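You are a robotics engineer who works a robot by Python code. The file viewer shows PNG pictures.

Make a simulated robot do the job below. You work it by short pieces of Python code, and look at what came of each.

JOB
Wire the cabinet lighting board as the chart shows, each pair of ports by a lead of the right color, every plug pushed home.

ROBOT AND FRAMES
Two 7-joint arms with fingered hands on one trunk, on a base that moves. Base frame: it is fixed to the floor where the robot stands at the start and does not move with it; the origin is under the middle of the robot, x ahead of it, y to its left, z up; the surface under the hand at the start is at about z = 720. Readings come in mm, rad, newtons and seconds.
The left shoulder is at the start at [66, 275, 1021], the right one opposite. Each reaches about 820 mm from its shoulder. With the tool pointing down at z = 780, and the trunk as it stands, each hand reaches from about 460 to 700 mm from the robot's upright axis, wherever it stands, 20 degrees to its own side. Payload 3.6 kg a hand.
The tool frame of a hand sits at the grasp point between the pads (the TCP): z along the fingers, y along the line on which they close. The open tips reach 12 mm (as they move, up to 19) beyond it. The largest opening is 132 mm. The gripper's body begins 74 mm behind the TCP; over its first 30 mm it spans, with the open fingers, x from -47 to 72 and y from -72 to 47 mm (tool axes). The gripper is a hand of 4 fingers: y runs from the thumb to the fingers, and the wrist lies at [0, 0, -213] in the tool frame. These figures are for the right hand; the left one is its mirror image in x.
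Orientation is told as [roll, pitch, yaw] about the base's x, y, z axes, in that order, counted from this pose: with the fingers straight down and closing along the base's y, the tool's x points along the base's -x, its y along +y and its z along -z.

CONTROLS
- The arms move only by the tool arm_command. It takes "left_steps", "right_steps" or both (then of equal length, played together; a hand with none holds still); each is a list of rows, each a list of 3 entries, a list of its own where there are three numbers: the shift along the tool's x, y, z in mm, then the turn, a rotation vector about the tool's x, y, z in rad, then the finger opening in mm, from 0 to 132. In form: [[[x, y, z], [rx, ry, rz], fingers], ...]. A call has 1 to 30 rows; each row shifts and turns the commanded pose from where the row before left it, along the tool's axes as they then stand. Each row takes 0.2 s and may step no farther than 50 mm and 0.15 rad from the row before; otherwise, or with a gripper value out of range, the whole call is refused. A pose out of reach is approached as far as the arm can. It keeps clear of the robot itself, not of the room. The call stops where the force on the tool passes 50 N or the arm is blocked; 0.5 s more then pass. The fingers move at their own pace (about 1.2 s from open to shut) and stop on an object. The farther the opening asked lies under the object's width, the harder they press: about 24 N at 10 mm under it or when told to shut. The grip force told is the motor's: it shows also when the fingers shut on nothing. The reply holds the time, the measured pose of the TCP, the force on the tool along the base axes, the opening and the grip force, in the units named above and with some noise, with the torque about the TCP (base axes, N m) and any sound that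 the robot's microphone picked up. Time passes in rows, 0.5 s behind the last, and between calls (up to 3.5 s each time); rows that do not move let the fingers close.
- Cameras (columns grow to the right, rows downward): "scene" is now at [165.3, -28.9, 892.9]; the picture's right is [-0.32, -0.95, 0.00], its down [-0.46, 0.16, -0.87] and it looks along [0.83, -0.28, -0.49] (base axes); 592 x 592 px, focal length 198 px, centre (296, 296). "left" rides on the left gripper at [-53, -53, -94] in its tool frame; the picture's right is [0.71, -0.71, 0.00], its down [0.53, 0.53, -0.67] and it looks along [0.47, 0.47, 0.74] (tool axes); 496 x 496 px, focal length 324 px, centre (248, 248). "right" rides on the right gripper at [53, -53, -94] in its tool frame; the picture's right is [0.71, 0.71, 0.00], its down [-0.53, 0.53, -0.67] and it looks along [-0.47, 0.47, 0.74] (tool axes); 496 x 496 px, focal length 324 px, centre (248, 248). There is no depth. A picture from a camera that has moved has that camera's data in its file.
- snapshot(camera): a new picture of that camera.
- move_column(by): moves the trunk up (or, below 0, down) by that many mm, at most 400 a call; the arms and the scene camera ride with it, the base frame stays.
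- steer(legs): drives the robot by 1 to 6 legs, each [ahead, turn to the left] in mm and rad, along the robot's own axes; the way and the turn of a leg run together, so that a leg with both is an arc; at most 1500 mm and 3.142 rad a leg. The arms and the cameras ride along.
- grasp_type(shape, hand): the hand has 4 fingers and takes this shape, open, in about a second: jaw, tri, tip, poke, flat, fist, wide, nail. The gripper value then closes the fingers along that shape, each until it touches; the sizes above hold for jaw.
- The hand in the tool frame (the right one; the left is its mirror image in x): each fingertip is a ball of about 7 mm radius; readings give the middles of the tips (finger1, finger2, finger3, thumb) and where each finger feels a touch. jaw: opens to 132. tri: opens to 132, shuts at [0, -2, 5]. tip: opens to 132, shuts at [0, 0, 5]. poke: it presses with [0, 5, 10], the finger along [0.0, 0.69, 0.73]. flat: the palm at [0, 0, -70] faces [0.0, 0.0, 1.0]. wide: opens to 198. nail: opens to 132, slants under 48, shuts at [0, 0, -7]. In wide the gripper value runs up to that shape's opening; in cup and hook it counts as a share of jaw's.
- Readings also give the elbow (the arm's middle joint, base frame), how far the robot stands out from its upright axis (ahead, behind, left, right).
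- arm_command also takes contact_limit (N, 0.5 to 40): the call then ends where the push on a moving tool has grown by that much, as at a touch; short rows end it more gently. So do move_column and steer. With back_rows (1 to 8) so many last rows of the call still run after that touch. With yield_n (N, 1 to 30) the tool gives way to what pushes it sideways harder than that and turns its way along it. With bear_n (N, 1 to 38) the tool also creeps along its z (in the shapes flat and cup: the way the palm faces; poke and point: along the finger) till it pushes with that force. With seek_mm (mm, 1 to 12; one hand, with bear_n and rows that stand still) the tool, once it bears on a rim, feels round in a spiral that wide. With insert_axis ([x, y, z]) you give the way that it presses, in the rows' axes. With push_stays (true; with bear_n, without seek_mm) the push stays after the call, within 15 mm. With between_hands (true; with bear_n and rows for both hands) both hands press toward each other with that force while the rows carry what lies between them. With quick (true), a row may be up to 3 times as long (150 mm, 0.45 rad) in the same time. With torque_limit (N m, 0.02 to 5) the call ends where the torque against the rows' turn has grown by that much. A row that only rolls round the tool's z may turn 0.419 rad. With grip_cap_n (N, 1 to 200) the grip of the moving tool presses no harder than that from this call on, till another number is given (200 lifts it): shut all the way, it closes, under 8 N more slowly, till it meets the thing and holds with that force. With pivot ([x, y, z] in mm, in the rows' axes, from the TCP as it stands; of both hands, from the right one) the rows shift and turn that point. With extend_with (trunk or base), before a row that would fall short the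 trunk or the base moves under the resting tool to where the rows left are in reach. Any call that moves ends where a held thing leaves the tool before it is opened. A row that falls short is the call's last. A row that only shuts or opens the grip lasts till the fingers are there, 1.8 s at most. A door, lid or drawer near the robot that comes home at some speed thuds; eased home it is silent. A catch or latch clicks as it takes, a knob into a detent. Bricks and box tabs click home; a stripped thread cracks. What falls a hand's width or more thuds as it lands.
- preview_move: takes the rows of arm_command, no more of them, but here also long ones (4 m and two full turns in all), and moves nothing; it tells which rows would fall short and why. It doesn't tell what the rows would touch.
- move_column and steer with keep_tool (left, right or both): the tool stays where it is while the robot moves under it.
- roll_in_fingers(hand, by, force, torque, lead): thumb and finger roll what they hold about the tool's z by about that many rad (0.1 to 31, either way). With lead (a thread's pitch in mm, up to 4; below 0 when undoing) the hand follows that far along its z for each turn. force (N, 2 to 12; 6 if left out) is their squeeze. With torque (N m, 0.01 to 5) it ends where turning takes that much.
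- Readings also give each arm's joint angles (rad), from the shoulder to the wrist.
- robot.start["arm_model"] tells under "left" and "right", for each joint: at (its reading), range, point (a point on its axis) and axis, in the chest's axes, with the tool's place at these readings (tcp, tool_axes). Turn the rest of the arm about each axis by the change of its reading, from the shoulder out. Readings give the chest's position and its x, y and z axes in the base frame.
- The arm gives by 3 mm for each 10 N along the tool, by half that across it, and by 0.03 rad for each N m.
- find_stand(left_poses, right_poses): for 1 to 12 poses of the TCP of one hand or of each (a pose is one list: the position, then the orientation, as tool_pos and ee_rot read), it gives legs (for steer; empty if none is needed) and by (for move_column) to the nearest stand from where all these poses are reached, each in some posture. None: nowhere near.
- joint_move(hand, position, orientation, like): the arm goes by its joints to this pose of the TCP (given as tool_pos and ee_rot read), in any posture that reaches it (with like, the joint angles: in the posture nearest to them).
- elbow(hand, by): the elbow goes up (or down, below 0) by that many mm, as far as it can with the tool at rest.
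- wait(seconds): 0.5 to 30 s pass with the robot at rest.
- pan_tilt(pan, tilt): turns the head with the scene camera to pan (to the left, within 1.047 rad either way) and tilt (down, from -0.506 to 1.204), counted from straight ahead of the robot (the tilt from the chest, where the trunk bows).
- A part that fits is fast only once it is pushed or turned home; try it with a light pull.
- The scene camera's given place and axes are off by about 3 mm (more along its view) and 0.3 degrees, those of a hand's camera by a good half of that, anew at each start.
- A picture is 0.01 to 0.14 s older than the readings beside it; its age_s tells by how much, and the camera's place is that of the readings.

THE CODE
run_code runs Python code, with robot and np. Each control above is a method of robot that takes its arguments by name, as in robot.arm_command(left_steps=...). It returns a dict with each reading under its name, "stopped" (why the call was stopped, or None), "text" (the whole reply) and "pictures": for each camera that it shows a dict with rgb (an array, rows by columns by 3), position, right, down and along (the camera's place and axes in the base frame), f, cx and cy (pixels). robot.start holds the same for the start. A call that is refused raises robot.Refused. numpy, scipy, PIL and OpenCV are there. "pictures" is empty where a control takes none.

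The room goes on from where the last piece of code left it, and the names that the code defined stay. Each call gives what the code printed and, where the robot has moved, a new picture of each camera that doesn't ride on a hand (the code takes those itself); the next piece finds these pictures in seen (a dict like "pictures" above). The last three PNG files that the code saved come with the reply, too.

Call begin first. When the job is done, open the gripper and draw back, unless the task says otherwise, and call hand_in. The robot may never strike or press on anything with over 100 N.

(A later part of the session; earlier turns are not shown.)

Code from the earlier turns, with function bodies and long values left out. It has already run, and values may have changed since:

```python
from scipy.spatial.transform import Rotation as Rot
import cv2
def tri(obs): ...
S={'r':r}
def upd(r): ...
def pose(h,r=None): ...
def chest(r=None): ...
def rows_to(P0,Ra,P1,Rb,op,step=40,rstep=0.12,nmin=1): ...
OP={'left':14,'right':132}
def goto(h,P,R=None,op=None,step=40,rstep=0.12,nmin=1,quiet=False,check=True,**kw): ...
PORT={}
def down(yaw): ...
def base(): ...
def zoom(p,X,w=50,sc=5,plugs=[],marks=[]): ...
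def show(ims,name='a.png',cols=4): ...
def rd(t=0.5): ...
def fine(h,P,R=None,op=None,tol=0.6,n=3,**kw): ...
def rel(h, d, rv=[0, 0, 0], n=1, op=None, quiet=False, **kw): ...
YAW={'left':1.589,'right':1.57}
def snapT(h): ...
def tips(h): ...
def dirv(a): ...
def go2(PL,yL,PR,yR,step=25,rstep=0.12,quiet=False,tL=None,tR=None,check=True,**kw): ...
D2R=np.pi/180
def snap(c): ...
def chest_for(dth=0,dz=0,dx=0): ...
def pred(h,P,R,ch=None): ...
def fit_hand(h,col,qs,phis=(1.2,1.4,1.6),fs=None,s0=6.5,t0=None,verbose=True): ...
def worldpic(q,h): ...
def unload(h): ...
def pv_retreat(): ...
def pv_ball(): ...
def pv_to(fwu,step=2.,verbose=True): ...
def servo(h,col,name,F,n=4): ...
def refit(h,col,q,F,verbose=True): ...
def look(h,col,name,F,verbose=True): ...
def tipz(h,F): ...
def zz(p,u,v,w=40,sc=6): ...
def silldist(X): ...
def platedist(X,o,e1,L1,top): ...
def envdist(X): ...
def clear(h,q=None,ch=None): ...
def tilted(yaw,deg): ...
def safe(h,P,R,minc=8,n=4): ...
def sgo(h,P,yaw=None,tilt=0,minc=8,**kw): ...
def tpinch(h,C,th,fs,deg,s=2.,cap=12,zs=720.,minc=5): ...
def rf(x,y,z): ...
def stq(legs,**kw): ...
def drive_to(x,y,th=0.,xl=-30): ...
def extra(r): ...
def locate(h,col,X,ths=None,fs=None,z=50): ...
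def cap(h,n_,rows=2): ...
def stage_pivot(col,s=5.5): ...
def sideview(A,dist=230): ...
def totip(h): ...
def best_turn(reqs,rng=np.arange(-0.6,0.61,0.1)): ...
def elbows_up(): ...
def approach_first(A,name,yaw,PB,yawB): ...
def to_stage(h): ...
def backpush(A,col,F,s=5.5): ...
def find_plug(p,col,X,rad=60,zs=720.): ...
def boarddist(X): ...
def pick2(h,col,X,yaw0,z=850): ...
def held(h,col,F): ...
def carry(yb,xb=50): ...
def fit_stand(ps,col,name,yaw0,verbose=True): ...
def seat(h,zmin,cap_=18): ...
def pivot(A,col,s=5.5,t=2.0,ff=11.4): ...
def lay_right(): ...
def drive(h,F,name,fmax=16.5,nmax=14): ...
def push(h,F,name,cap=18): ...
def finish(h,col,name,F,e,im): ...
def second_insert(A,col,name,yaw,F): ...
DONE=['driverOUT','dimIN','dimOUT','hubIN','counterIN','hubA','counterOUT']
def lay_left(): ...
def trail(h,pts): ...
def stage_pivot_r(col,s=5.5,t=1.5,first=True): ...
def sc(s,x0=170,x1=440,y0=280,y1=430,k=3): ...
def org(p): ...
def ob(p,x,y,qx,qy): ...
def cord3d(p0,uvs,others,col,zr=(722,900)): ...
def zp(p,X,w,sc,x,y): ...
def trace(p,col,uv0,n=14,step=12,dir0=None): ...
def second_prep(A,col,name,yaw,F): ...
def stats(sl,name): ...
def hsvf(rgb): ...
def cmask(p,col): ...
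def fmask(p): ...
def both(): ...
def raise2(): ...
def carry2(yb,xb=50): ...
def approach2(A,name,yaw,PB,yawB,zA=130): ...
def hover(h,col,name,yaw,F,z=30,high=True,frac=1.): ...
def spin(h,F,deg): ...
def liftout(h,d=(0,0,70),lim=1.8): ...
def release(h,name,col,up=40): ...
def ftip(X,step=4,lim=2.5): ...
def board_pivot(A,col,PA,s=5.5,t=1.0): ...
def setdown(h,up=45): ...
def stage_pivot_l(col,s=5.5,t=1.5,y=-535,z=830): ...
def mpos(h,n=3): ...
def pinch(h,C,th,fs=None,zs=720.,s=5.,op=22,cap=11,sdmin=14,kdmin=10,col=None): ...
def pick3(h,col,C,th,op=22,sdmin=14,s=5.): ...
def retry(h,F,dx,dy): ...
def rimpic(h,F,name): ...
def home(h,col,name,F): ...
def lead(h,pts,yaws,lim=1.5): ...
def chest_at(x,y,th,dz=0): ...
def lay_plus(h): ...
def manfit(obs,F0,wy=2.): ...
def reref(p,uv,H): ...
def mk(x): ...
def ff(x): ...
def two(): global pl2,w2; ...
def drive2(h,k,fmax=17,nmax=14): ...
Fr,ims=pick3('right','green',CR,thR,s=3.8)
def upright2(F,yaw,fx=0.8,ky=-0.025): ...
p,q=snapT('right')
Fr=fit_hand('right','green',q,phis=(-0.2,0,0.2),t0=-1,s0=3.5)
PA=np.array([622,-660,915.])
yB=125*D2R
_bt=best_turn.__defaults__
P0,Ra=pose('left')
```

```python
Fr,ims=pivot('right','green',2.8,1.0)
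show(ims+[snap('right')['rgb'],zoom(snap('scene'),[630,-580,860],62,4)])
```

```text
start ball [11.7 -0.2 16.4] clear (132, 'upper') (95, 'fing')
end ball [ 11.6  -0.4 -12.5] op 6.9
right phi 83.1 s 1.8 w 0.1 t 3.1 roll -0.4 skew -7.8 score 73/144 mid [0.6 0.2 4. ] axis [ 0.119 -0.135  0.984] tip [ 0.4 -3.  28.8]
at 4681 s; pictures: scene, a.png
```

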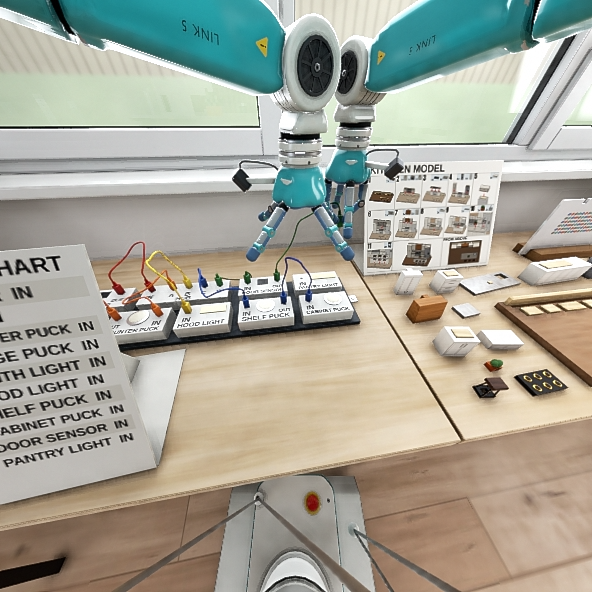

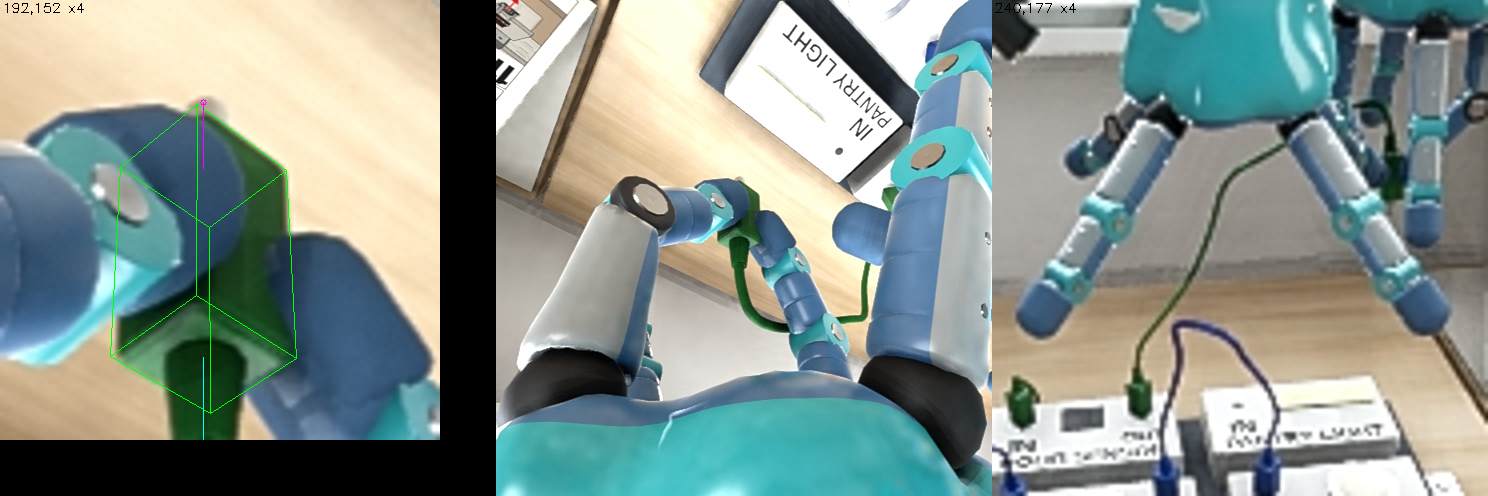

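```python
Pb=pose('left')[0];sgo('left',[Pb[0],Pb[1]+45,Pb[2]+45],None,step=12,contact_limit=2.5)
sgo('left',[580,-400,985],135*D2R,step=20)
H=PORT['pantryIN'];Ri=upright2(Fr,42*D2R,0.8,-0.02);Pi=H-Ri@Fr['tip'];print(Pi,[(Pi-[0,0,12]+Ri@t).round(0) for t in tips('right')])
for d in (0.1,0.15,0.2,0.25): print(d,pred('right',Pi-[0,0,14],Ri,chest_for(d)),pred('left',[585,-420,965],down(135*D2R),chest_for(d)))
```

```text
left [533.1, -508.6, 951.0] pred (110, 'fing') now (112, 'fing')
left [580.7, -399.3, 987.0] pred (69, 'fing') now (72, 'fing')
[ 613.321 -578.118  790.806] [array([ 552., -632.,  770.]), array([ 607., -572.,  776.]), array([ 675., -523.,  785.]), array([ 618., -583.,  774.])]
0.1 ((116, 'cam'), 9.5, 0.19) ((78, 'fing'), 0.0, 1.2)
0.15 ((111, 'cam'), 0.7, 0.2) ((78, 'fing'), 0.0, 1.11)
0.2 ((111, 'cam'), 0.0, 0.58) ((78, 'fing'), 0.0, 1.01)
0.25 ((111, 'cam'), 0.0, 0.76) ((78, 'fing'), 0.0, 0.9)
at 4686 s; pictures: scene
```

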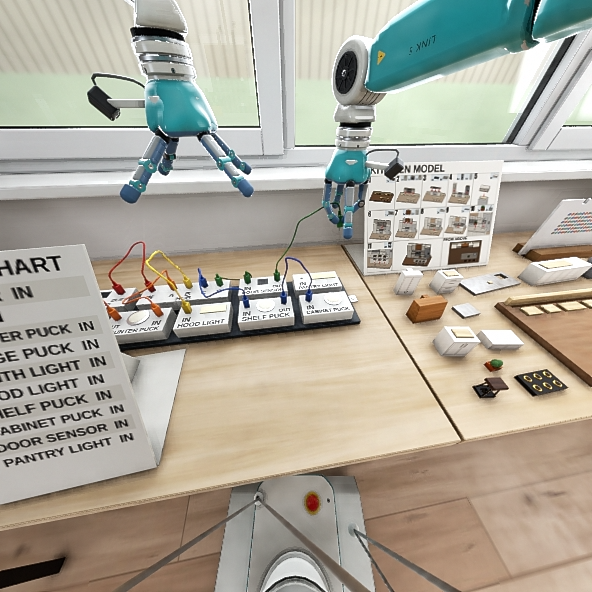

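```python
stq([[0,0.22]],keep_tool='both');print(base())
upd(robot.move_column(by=-20.));print(pred('right',Pi-[0,0,14],Ri),clear('left'))
sgo('right',[630,-630,890],20*D2R,step=10)
sgo('right',[625,-595,860],42*D2R,step=8)
r=goto('right',Pi+[0,0,45],Ri,step=8,quiet=True,contact_limit=3);r=rd();print(r['right_mean force'],r['right_opening'])
Fr2=held('right','green',Fr)
pl=snap('left');pr_=snap('right')
show([cv2.resize(pl['rgb'],(660,660),interpolation=cv2.INTER_CUBIC),cv2.resize(pr_['rgb'],(660,660),interpolation=cv2.INTER_CUBIC),zoom(snap('scene'),[630,-560,840],55,6)])
```

```text
[  48.2   -472.7      0.031]
((111, 'cam'), 0.0, 0.74) (68, 'fing')
right [629.8, -630.9, 887.9] pred (96, 'fing') now (96, 'fing')
right [625.3, -593.6, 858.5] pred (104, 'fing') now (128, 'fing')
[0.17, 0.41, -0.05] 6.9
right refit phi 82.6 s 1.8 t 3.2 skew -8.1 score 68 (was 73) tip [ 0.5 -3.2 28.8]
at 4695 s; pictures: scene, a.png
```

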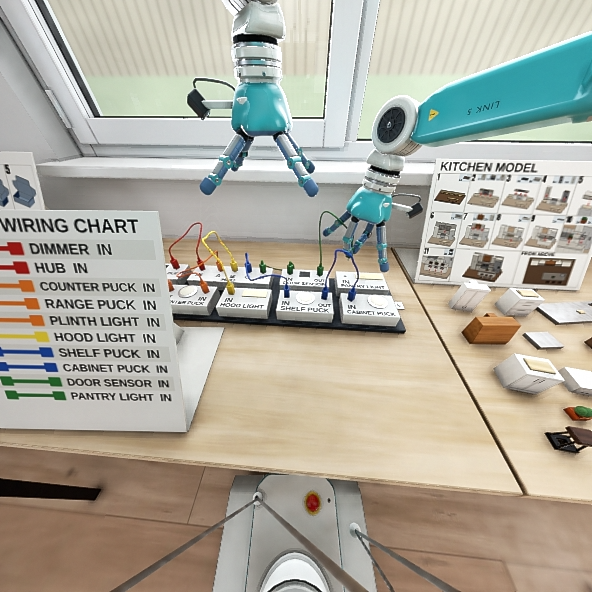

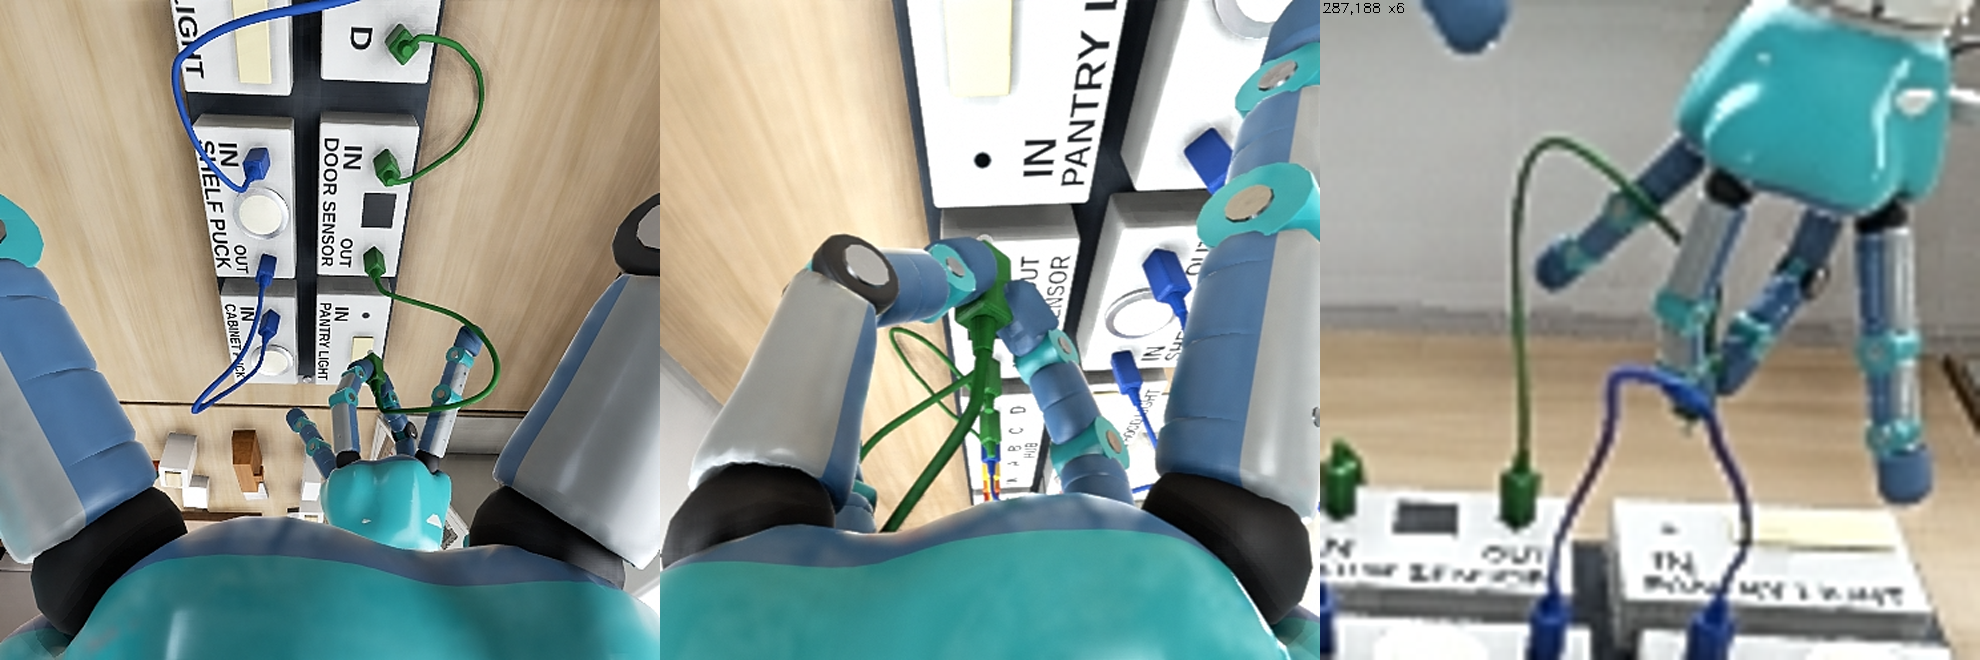

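```python
Fr=Fr2;Ri=upright2(Fr,42*D2R,0.8,-0.02);Pi=H-Ri@Fr['tip'];YAW['right']=42*D2R
r=goto('right',Pi+[0,0,15],Ri,step=6,quiet=True,contact_limit=3);print(r['stopped'])
sgo('left',[585,-405,960],135*D2R,step=15);rd()
F_,e,im=look('right','green','pantryIN',Fr)
pl=snap('left');p,q=snapT('right');w=worldpic(q,'right');P,R=pose('right');M=[(P+R@F_['C'],R@F_['R'])]
show([zoom(w,H+[0,0,32],65,6,[],[H]),zoom(pl,H+[0,0,22],39,10,[],[H]),zoom(w,H+[0,0,32],65,6,M,[H]),zoom(pl,H+[0,0,22],39,10,M,[H])],'a.png',2)
```

```text
None
left [585.2, -404.7, 959.8] pred (69, 'fing') now (73, 'fing')
right refit phi 81.9 s 1.7 t 3.0 skew -8.5 score 56 (was 68) tip [ 1.  -3.2 28.7]
  hole seen [ 613.  -574.5  762. ] tip [ 614.3 -574.3  777.4] err [ -1.4  -0.1 -15.4] axis [-0.04 -0.01 -1.  ]
at 4698 s; pictures: scene, a.png
```

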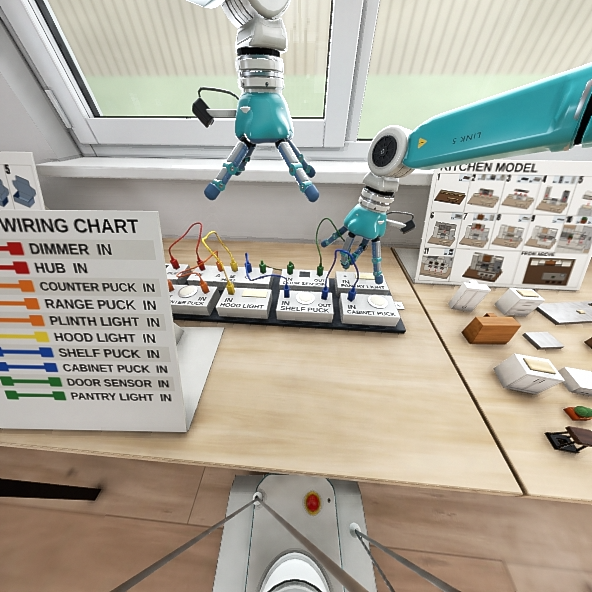

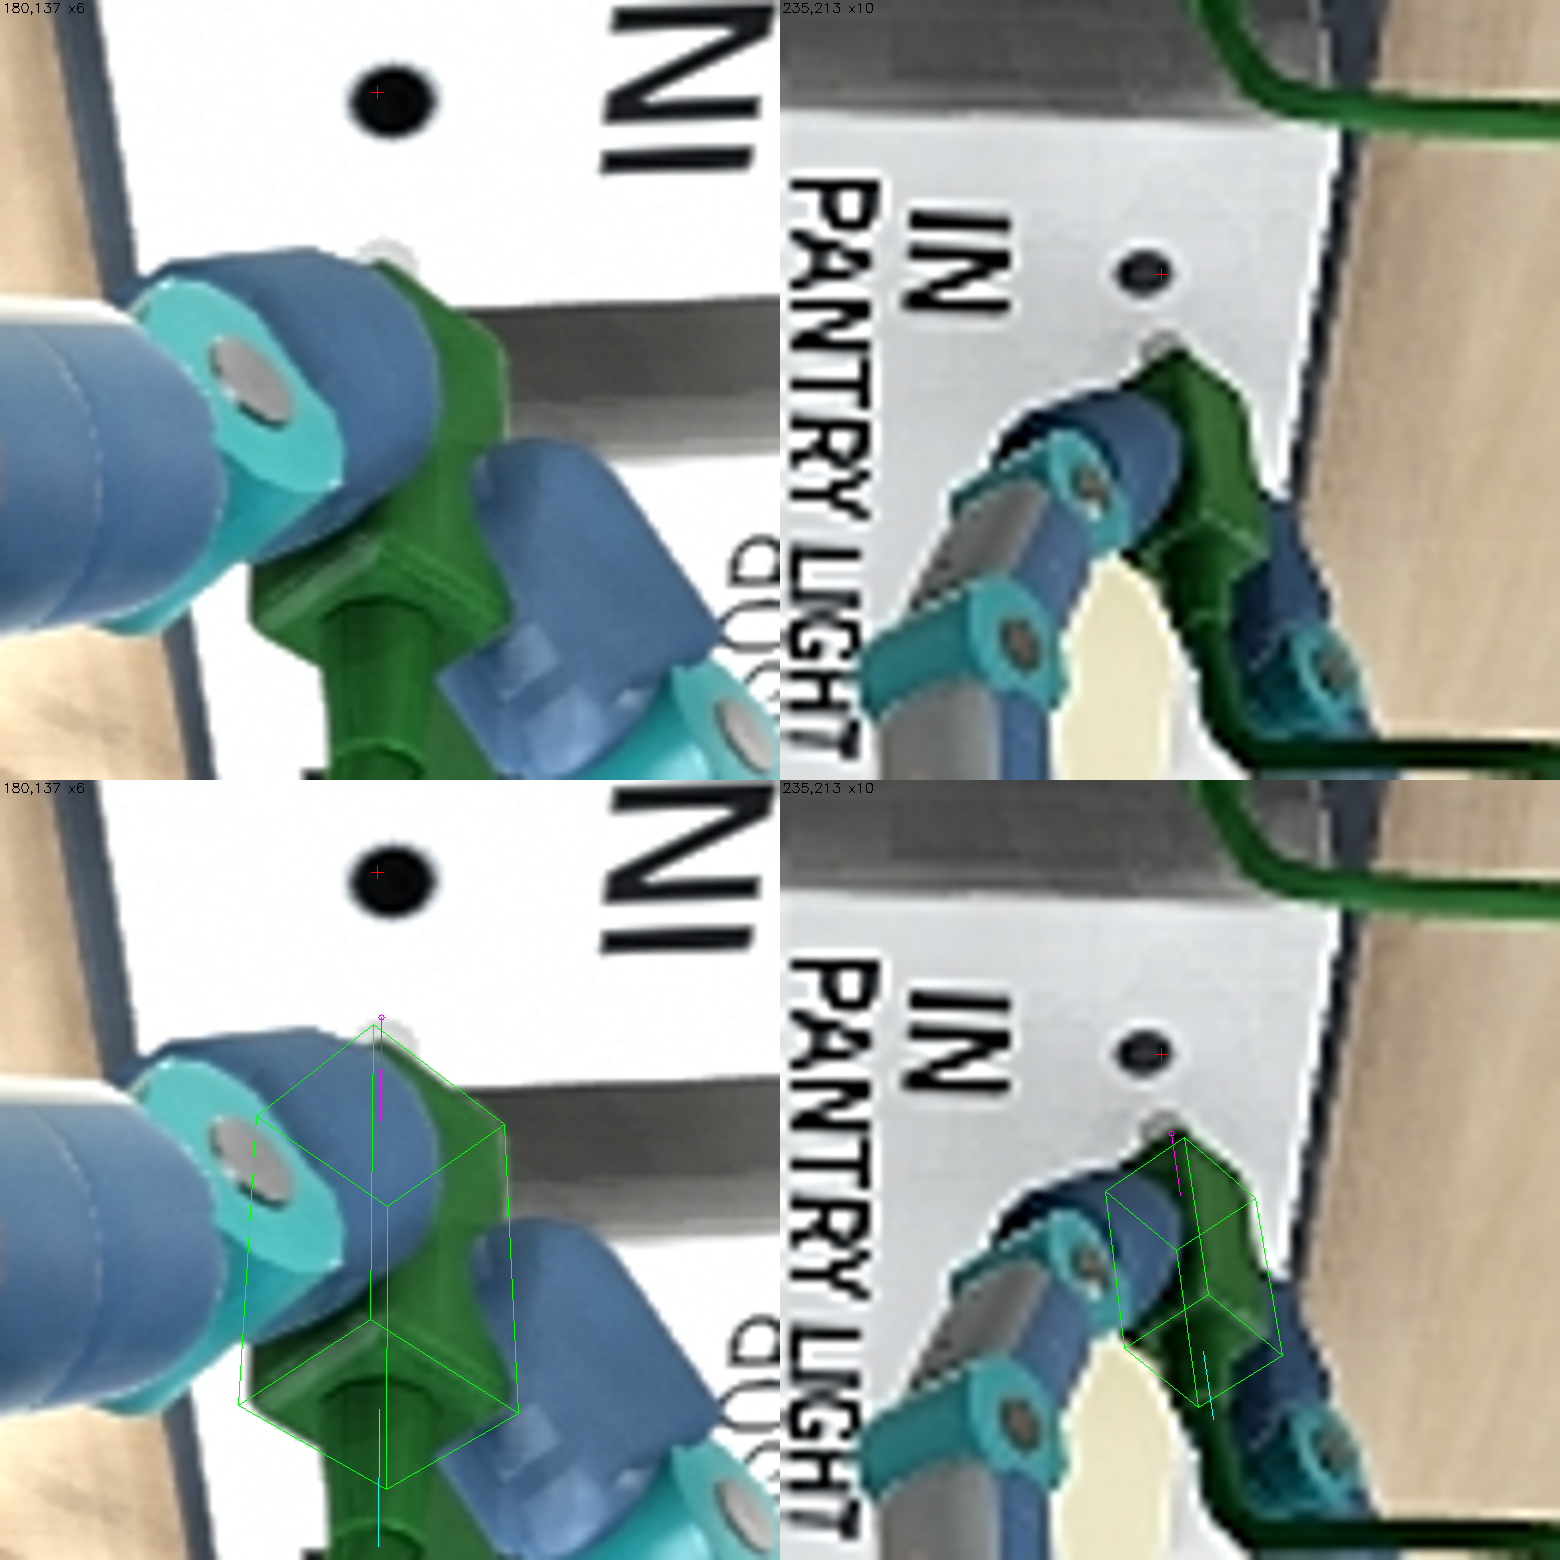

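```python
w2,dw=reref(w,(245.3,153.8),H);pl2,dl=reref(pl,(271.3,240.3),H)
X,e=tri([(w2,244.2,181.7),(pl2,273.3,248.2)]);Y,e2=tri([(w2,243,264.5),(pl2,277.7,275.5)]);a=(X-Y)/np.linalg.norm(X-Y)
print('pin centre - hole',(X-H).round(1),e,'len',np.linalg.norm(X-Y).round(1),e2,'axis',a.round(3))
tipT=R.T@(X+a*2.75-dw-P);print('tool tip',tipT.round(1),'model',F_['tip'].round(1))
assert np.linalg.norm(tipT-F_['tip'])<3.5 and a[2]<-0.99
Fr=dict(F_);Fr['tip']=tipT;Hh=H-dw
at=np.array([-0.025,0.012,-1.]);at/=np.linalg.norm(at)
Rn=Rot.from_rotvec(np.cross(a,at)).as_matrix()@R
print([(Hh-[0,0,12]-Rn@tipT+Rn@t).round(0) for t in tips('right')])
fine('right',Hh+[0,0,10]-Rn@tipT,Rn,n=2,step=4)
r=goto('right',Hh+[0,0,4.5]-Rn@tipT,Rn,step=2,contact_limit=3,quiet=True);rd()
Pm=mpos('right',3);tp=Pm+pose('right')[1]@tipT;print('tip-hole',(tp-Hh).round(1))
im1=rimpic('right',Fr,'pantryIN');im0=zoom(snap('left'),H+[0,0,12],25,10)
if np.hypot(*(tp-Hh)[:2])>0.9: rel('right',np.r_[(Hh-tp)[:2],0],quiet=True);rd()
z=tipz('right',Fr);r=rel('right',[0,0,757.5-z],n=int((z-757.5)/1.5)+1,contact_limit=4,quiet=True);r=rd()
dep=762-tipz('right',Fr);print('first depth %.1f'%dep,r['right_mean force'])
ok=False
if not(dep<1.0 and r['right_mean force'][2]>2):
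    cap('right',17);ok=drive2('right',(0,0),fmax=13.5)
show([im1,im0,rimpic('right',Fr,'pantryIN'),zoom(snap('left'),H+[0,0,12],25,10)]);print(ok,S['r']['right_opening'],762-tipz('right',Fr))
```

```text
shift [ 1.  -0.8  0. ]
shift [ 2.3 -0.2  0. ]
pin centre - hole [ 1.3  2.2 16.5] [[-0.2, 0.0], [-0.1, 0.0]] len 43.2 [[-0.8, 0.1], [-0.3, 0.0]] axis [-0.048 -0.007 -0.999]
tool tip [ 0.  -2.  30.6] model [ 1.  -3.2 28.7]
[array([ 549., -634.,  768.]), array([ 606., -574.,  777.]), array([ 674., -524.,  790.]), array([ 617., -584.,  775.])]
tip-hole [0.1 0.6 3.9]
first depth 1.7 [0.3, -1.33, 3.23]
['0.6/0.1,-0.7,3.9', '1.5/-0.9,-0.8,5.5', '3.5/-1.0,-0.7,8.0', '5.0/-0.8,-0.8,9.8', '6.0/-0.7,-0.6,7.9', '7.3/-0.5,-1.3,8.4 snap', '8.8/-0.2,-1.3,11.6'] snap True [None, [0.3, 8.6, 5.6], None, [0.5, -4.6, 1.9]] [610.8, -579.5, 779.9]
True 7.5 12.299494355850584
at 4713 s; pictures: scene, a.png
```

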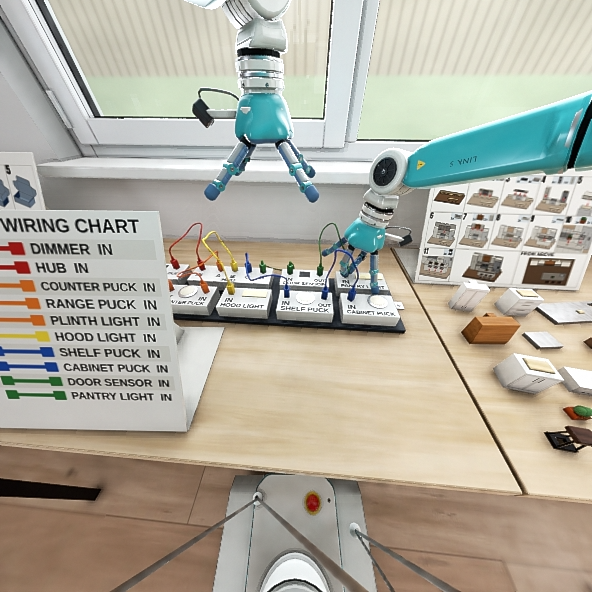

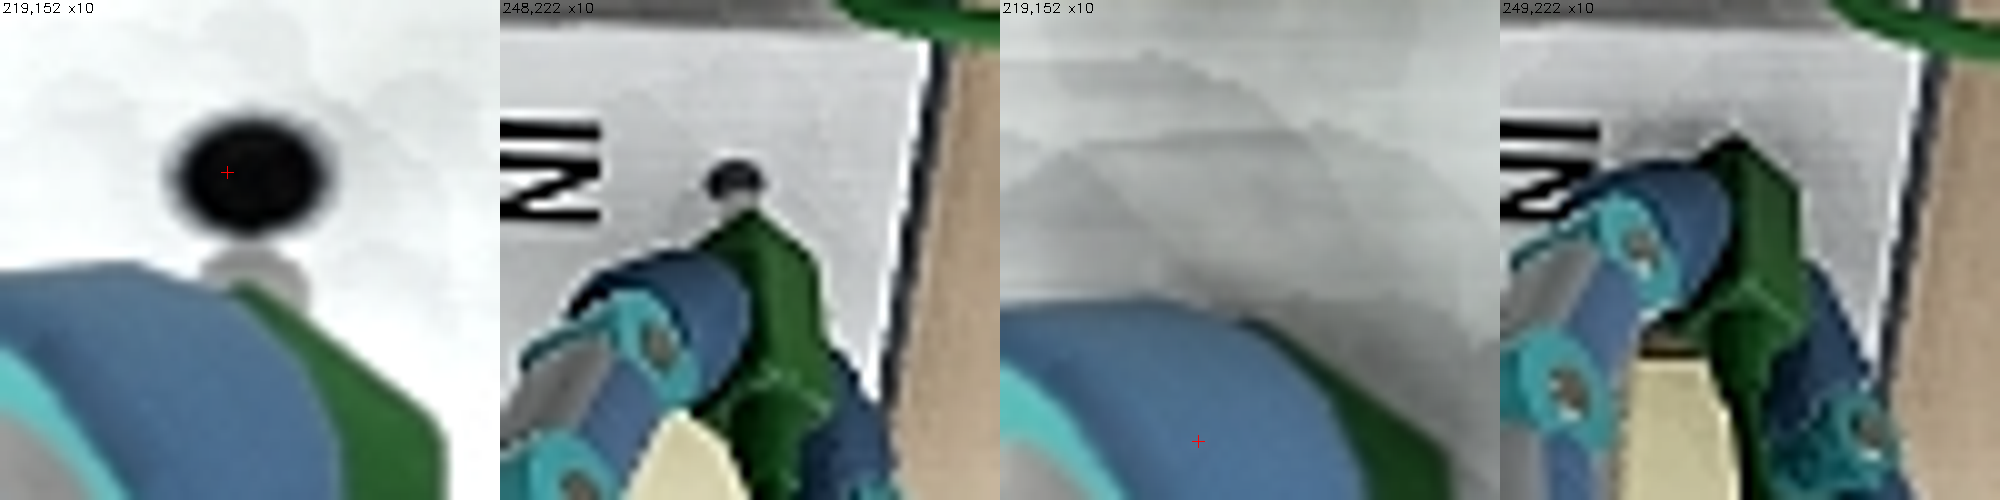

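```python
unload('right');cap('right',3,2);rel('right',[0,0,2],quiet=True)
OP['right']=28;upd(robot.arm_command(right_steps=[[[0,0,0],[0,0,0],28]]*2));r=rd();print(r['right_mean force'],r.get('right_touch'),r.get('heard'))
DONE.append('pantryIN')
liftout('right',(0,-1,20),1.8)
pl=snap('left');pr_=snap('right')
show([zoom(pl,[630,-550,830],82,4),cv2.resize(pr_['rgb'],(656,656),interpolation=cv2.INTER_CUBIC),zoom(snap('scene'),[630,-560,840],41,8)])
```

```text
unloaded [1.23 0.49 2.68] [611.3, -579.8, 780.2]
[-0.2, 0.09, -0.31] None None
lift [611.5, -581.2, 800.3] [-0.15, -0.24, -0.12] None
at 4720 s; pictures: scene, a.png
```

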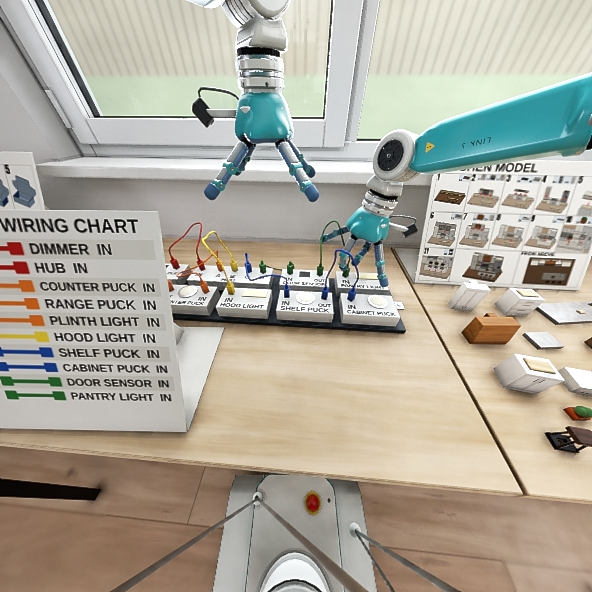

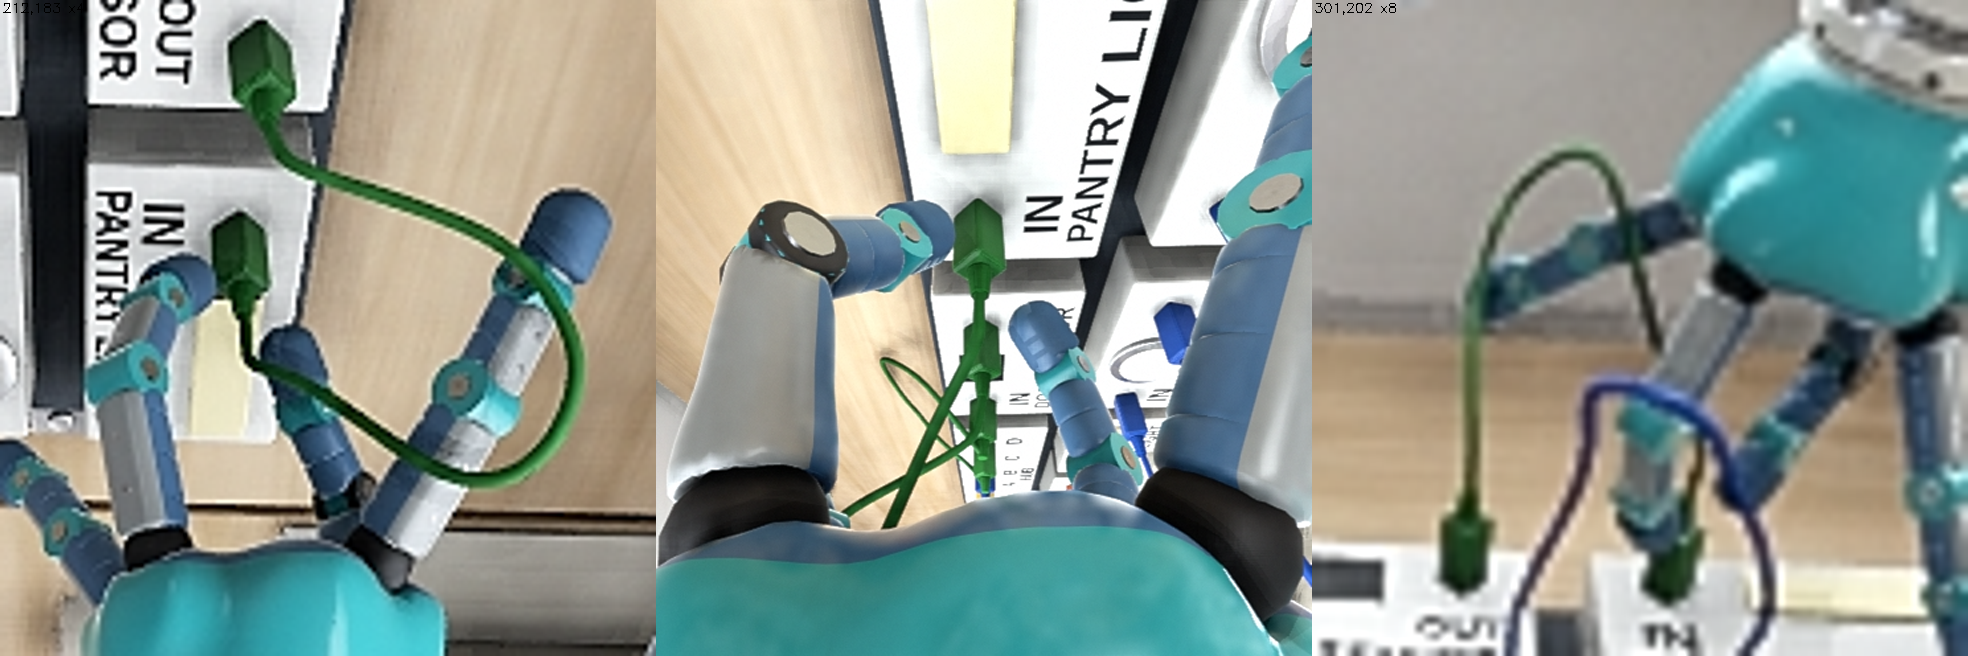

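```python
st=liftout('right',(-1,-6,12),1.6)
if not st: st=liftout('right',(-3,-45,6),1.6)
pl=snap('left');pr_=snap('right')
show([zoom(pl,[630,-570,830],82,4),cv2.resize(pr_['rgb'],(656,656),interpolation=cv2.INTER_CUBIC),zoom(snap('scene'),[630,-580,840],41,8)]);print(clear('right'))
```

```text
lift [609.0, -586.5, 815.1] [-0.21, -0.29, -0.04] None   
lift [607.3, -632.8, 818.7] [-0.17, 0.18, -0.51] None   
(104, 'cam')
at 4724 s; pictures: scene, a.png
```

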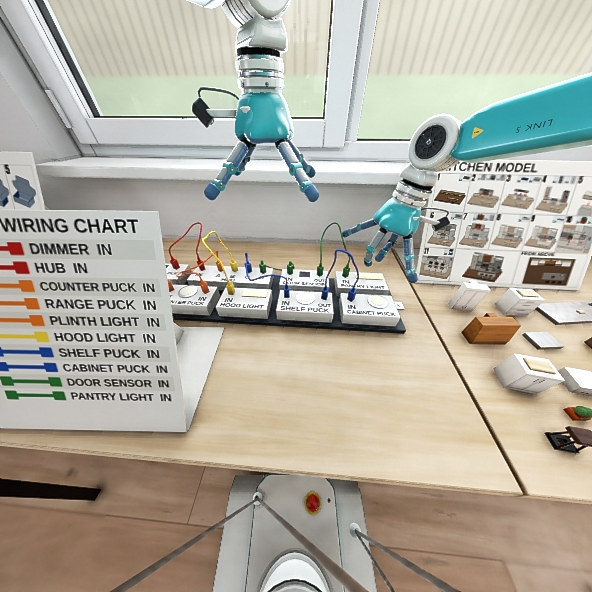

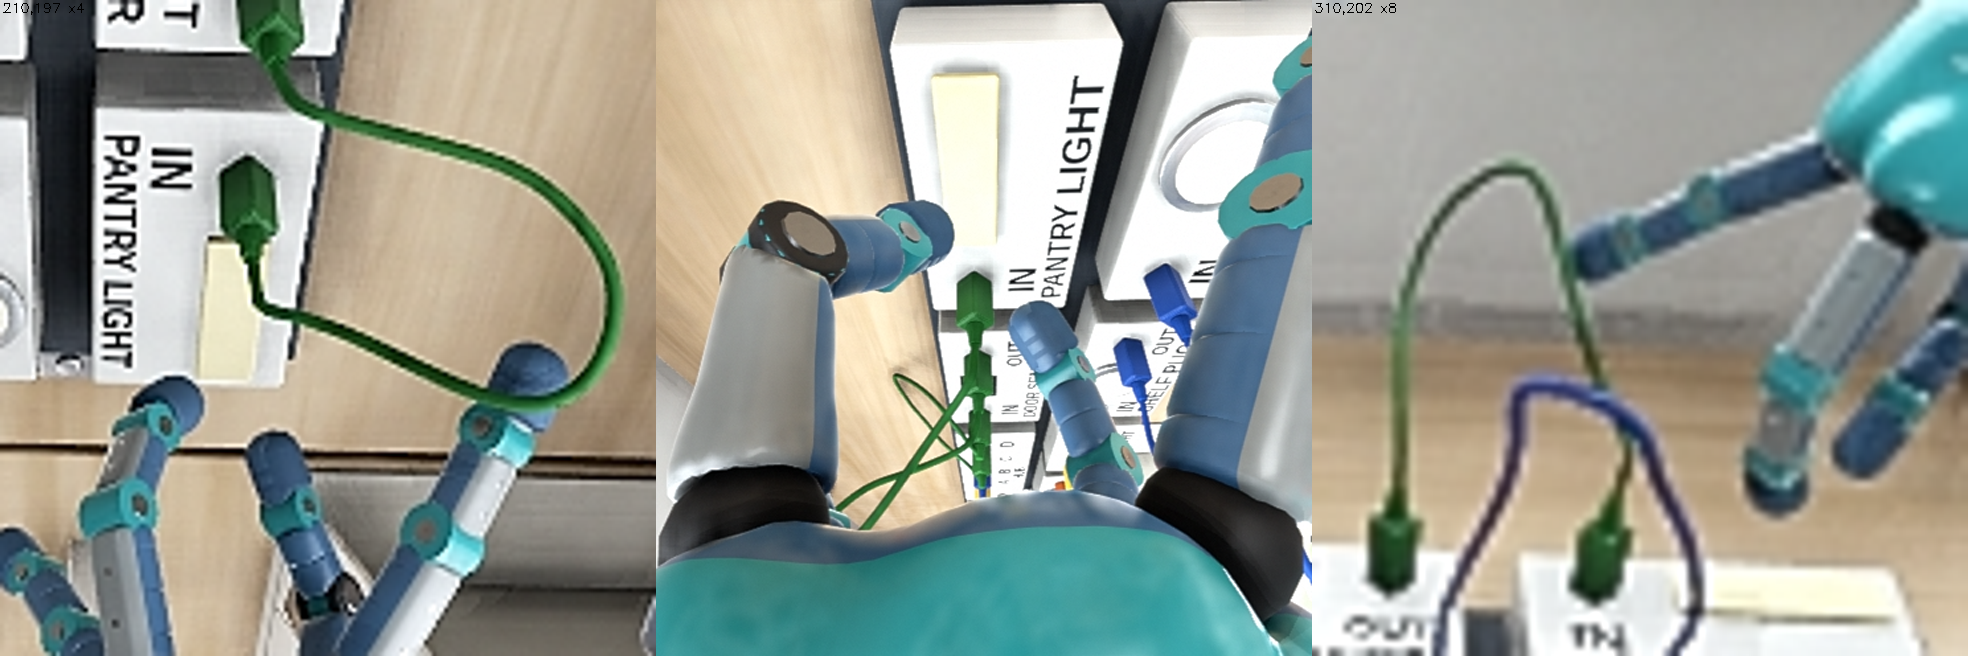

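```python
st=liftout('right',(-3,-22,12),1.6)
if not st: st=liftout('right',(-10,0,95),1.8)
sgo('right',[570,-650,945],45*D2R,step=15)
upd(robot.grasp_type(shape='wide',hand='right'));OP['right']=198;rd()
SV=[snap('right'),snap('left')]
sgo('left',[575,-330,965],135*D2R,step=20);sgo('right',[570,-590,945],45*D2R,step=15);rd()
SV+=[snap('right'),snap('left')]
show([cv2.resize(v['rgb'],(900,900),interpolation=cv2.INTER_CUBIC) for v in SV],'a.png',2)
```

```text
lift [604.1, -655.0, 830.1] [-0.19, -0.3, -0.39] None   
lift [595.2, -654.8, 924.6] [-0.26, 0.05, 0.02] None   
right [568.6, -650.6, 946.5] pred (141, 'fing') now (165, 'fing')
left [575.6, -330.8, 964.5] pred (60, 'fing') now (58, 'fing')
right [570.4, -588.2, 942.0] pred (124, 'fing') now (152, 'fing')
at 4737 s; pictures: scene, a.png
```

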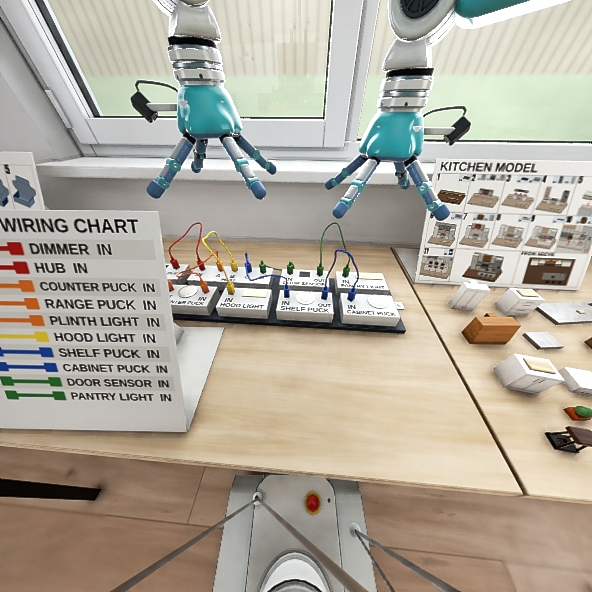

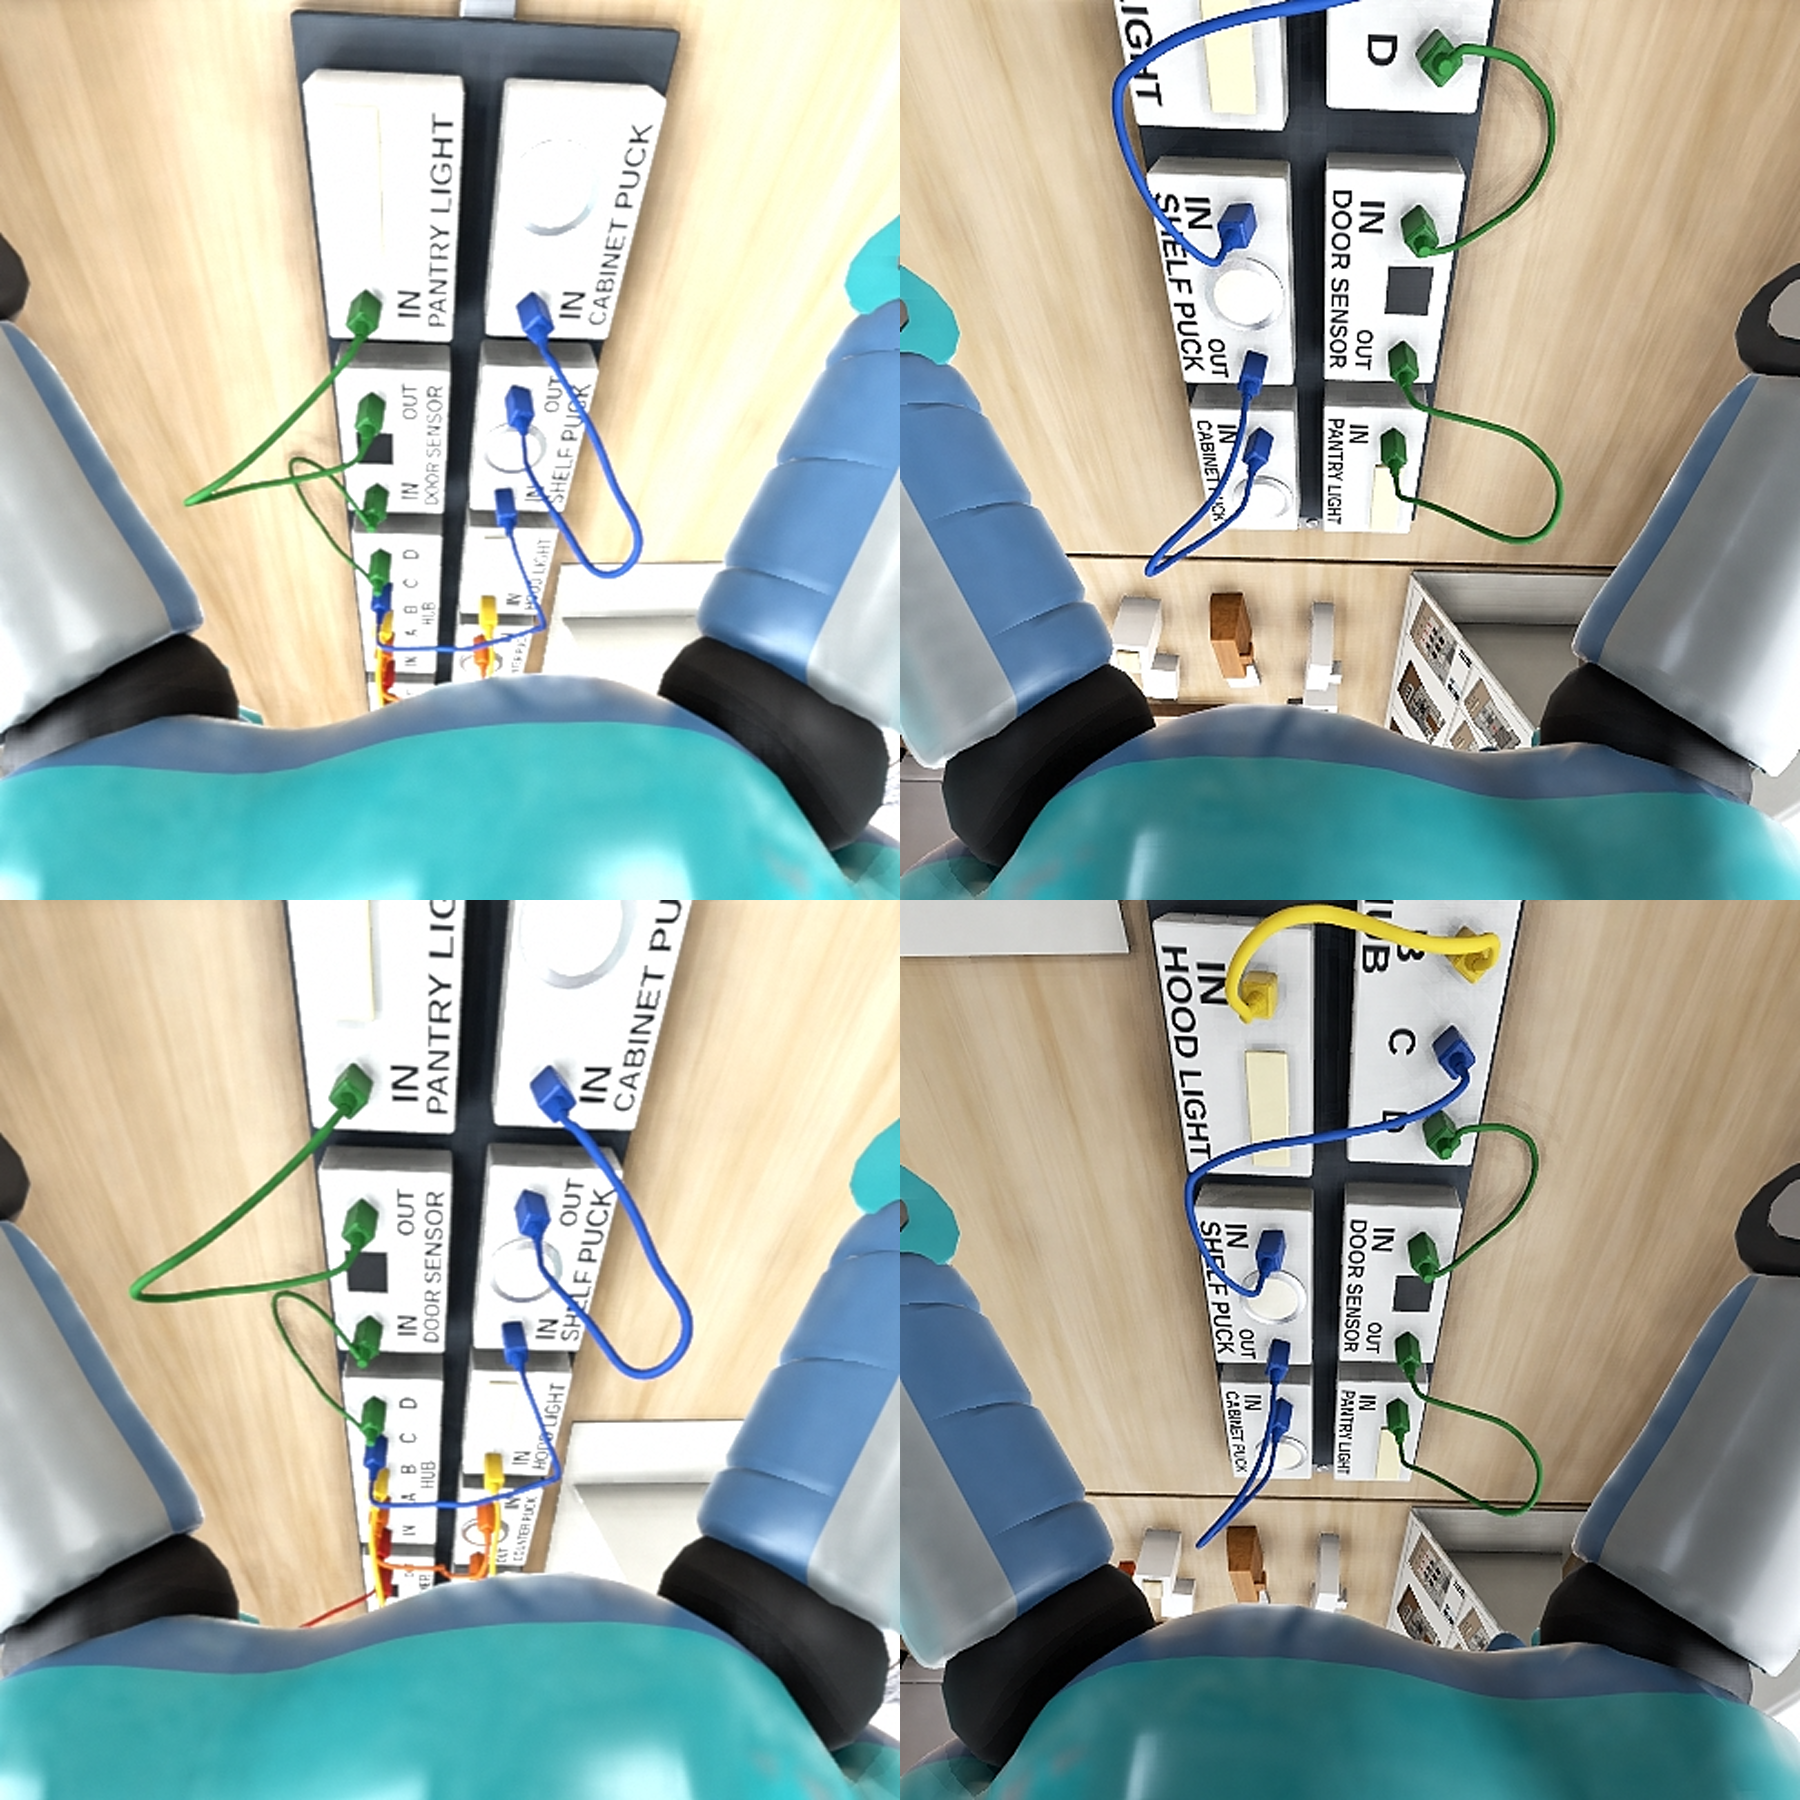

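```python
def shot(h): rd();p=snap(h);p['h']=h;SV.append(p);return p
for i,h in enumerate(['right','left','right','left']): SV[i]['h']=h
sgo('left',[585,-250,975],135*D2R,step=20);shot('left')
sgo('right',[580,-510,950],45*D2R,step=20);shot('right')
sgo('left',[590,-190,1010],135*D2R,step=20);shot('left')
sgo('right',[585,-430,950],45*D2R,step=20);shot('right')
sgo('right',[570,-500,1120],45*D2R,step=25);sgo('left',[570,-230,1130],135*D2R,step=25)
upd(robot.move_column(by=float(1215-chest()[0][2])))
go2(rf(470,170,1160),135*D2R,rf(470,-170,1160),45*D2R,quiet=True,step=25);elbows_up()
drive_to(50,-130)
print(clear('left'),clear('right'))
for h,P,y in [('left',[600,130,975],135),('left',[600,-60,975],135),('right',[600,-360,965],45),('right',[600,-150,965],45)]: print(pred(h,P,down(y*D2R)))
```

```text
left [582.8, -247.5, 975.2] pred (62, 'fing') now (67, 'fing')
right [580.3, -512.3, 951.3] pred (138, 'fing') now (139, 'fing')
left [590.0, -191.3, 1008.6] pred (71, 'fing') now (86, 'fing')
right [587.2, -427.2, 949.9] pred (84, 'fing') now (84, 'fing')
right [571.1, -499.2, 1120.5] pred (93, 'fing') now (194, 'fing')
left [570.6, -229.7, 1131.4] pred (99, 'fing') now (166, 'fing')
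elbows [350.4, -55.9, 1318.7] [371.3, -869.0, 1329.2]
base [  54.2   -121.9     -0.004]
(182, 'fing') (185, 'fing')
((85, 'fing'), 0.0, 1.34)
((85, 'fing'), 0.0, 1.04)
((85, 'fing'), 0.0, 1.32)
((85, 'fing'), 0.0, 0.89)
at 4768 s; pictures: scene
```

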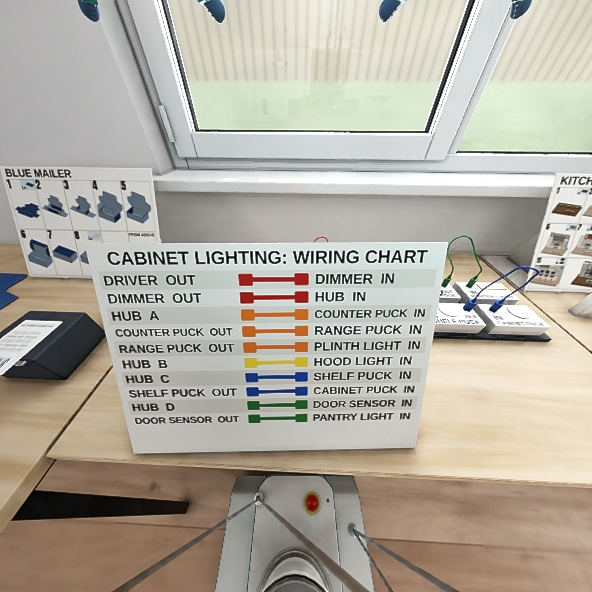

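```python
n0=len(SV)
go2([600,110,1100],135*D2R,[600,-340,1100],45*D2R,quiet=True,step=25)
sgo('left',[600,110,970],step=20);shot('left')
sgo('right',[598,-340,960],step=20);shot('right')
sgo('left',[600,30,970],step=20);shot('left')
sgo('right',[598,-250,960],step=20);shot('right')
sgo('right',[598,-330,975],step=20)
sgo('left',[598,-60,970],step=20);shot('left')
sgo('left',[598,-120,970],step=20);shot('left')
sgo('left',[600,140,1000],step=25)
sgo('right',[598,-160,962],step=20);shot('right')
sgo('right',[600,-80,965],step=20);shot('right')
show([cv2.resize(v['rgb'],(900,900),interpolation=cv2.INTER_CUBIC) for v in SV[n0:n0+4]],'a.png',2)
show([cv2.resize(v['rgb'],(900,900),interpolation=cv2.INTER_CUBIC) for v in SV[n0+4:]],'b.png',2)
```

```text
left [598.4, 113.4, 971.4] pred (85, 'fing') now (83, 'fing')
right [596.1, -341.1, 960.5] pred (83, 'fing') now (80, 'fing')
left [600.8, 28.2, 967.1] pred (84, 'fing') now (84, 'fing')
right [600.2, -250.6, 959.6] pred (81, 'fing') now (82, 'fing')
right [598.5, -328.5, 975.4] pred (83, 'fing') now (82, 'fing')
left [597.8, -60.6, 971.4] pred (83, 'fing') now (82, 'fing')
left [598.0, -119.1, 969.8] pred (83, 'fing') now (81, 'fing')
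left [598.3, 140.6, 1001.6] pred (84, 'fing') now (89, 'fing')
right [596.8, -160.2, 961.2] pred (83, 'fing') now (79, 'fing')
right [599.3, -82.2, 965.3] pred (82, 'fing') now (83, 'fing')
at 4791 s; pictures: scene, a.png, b.png
```

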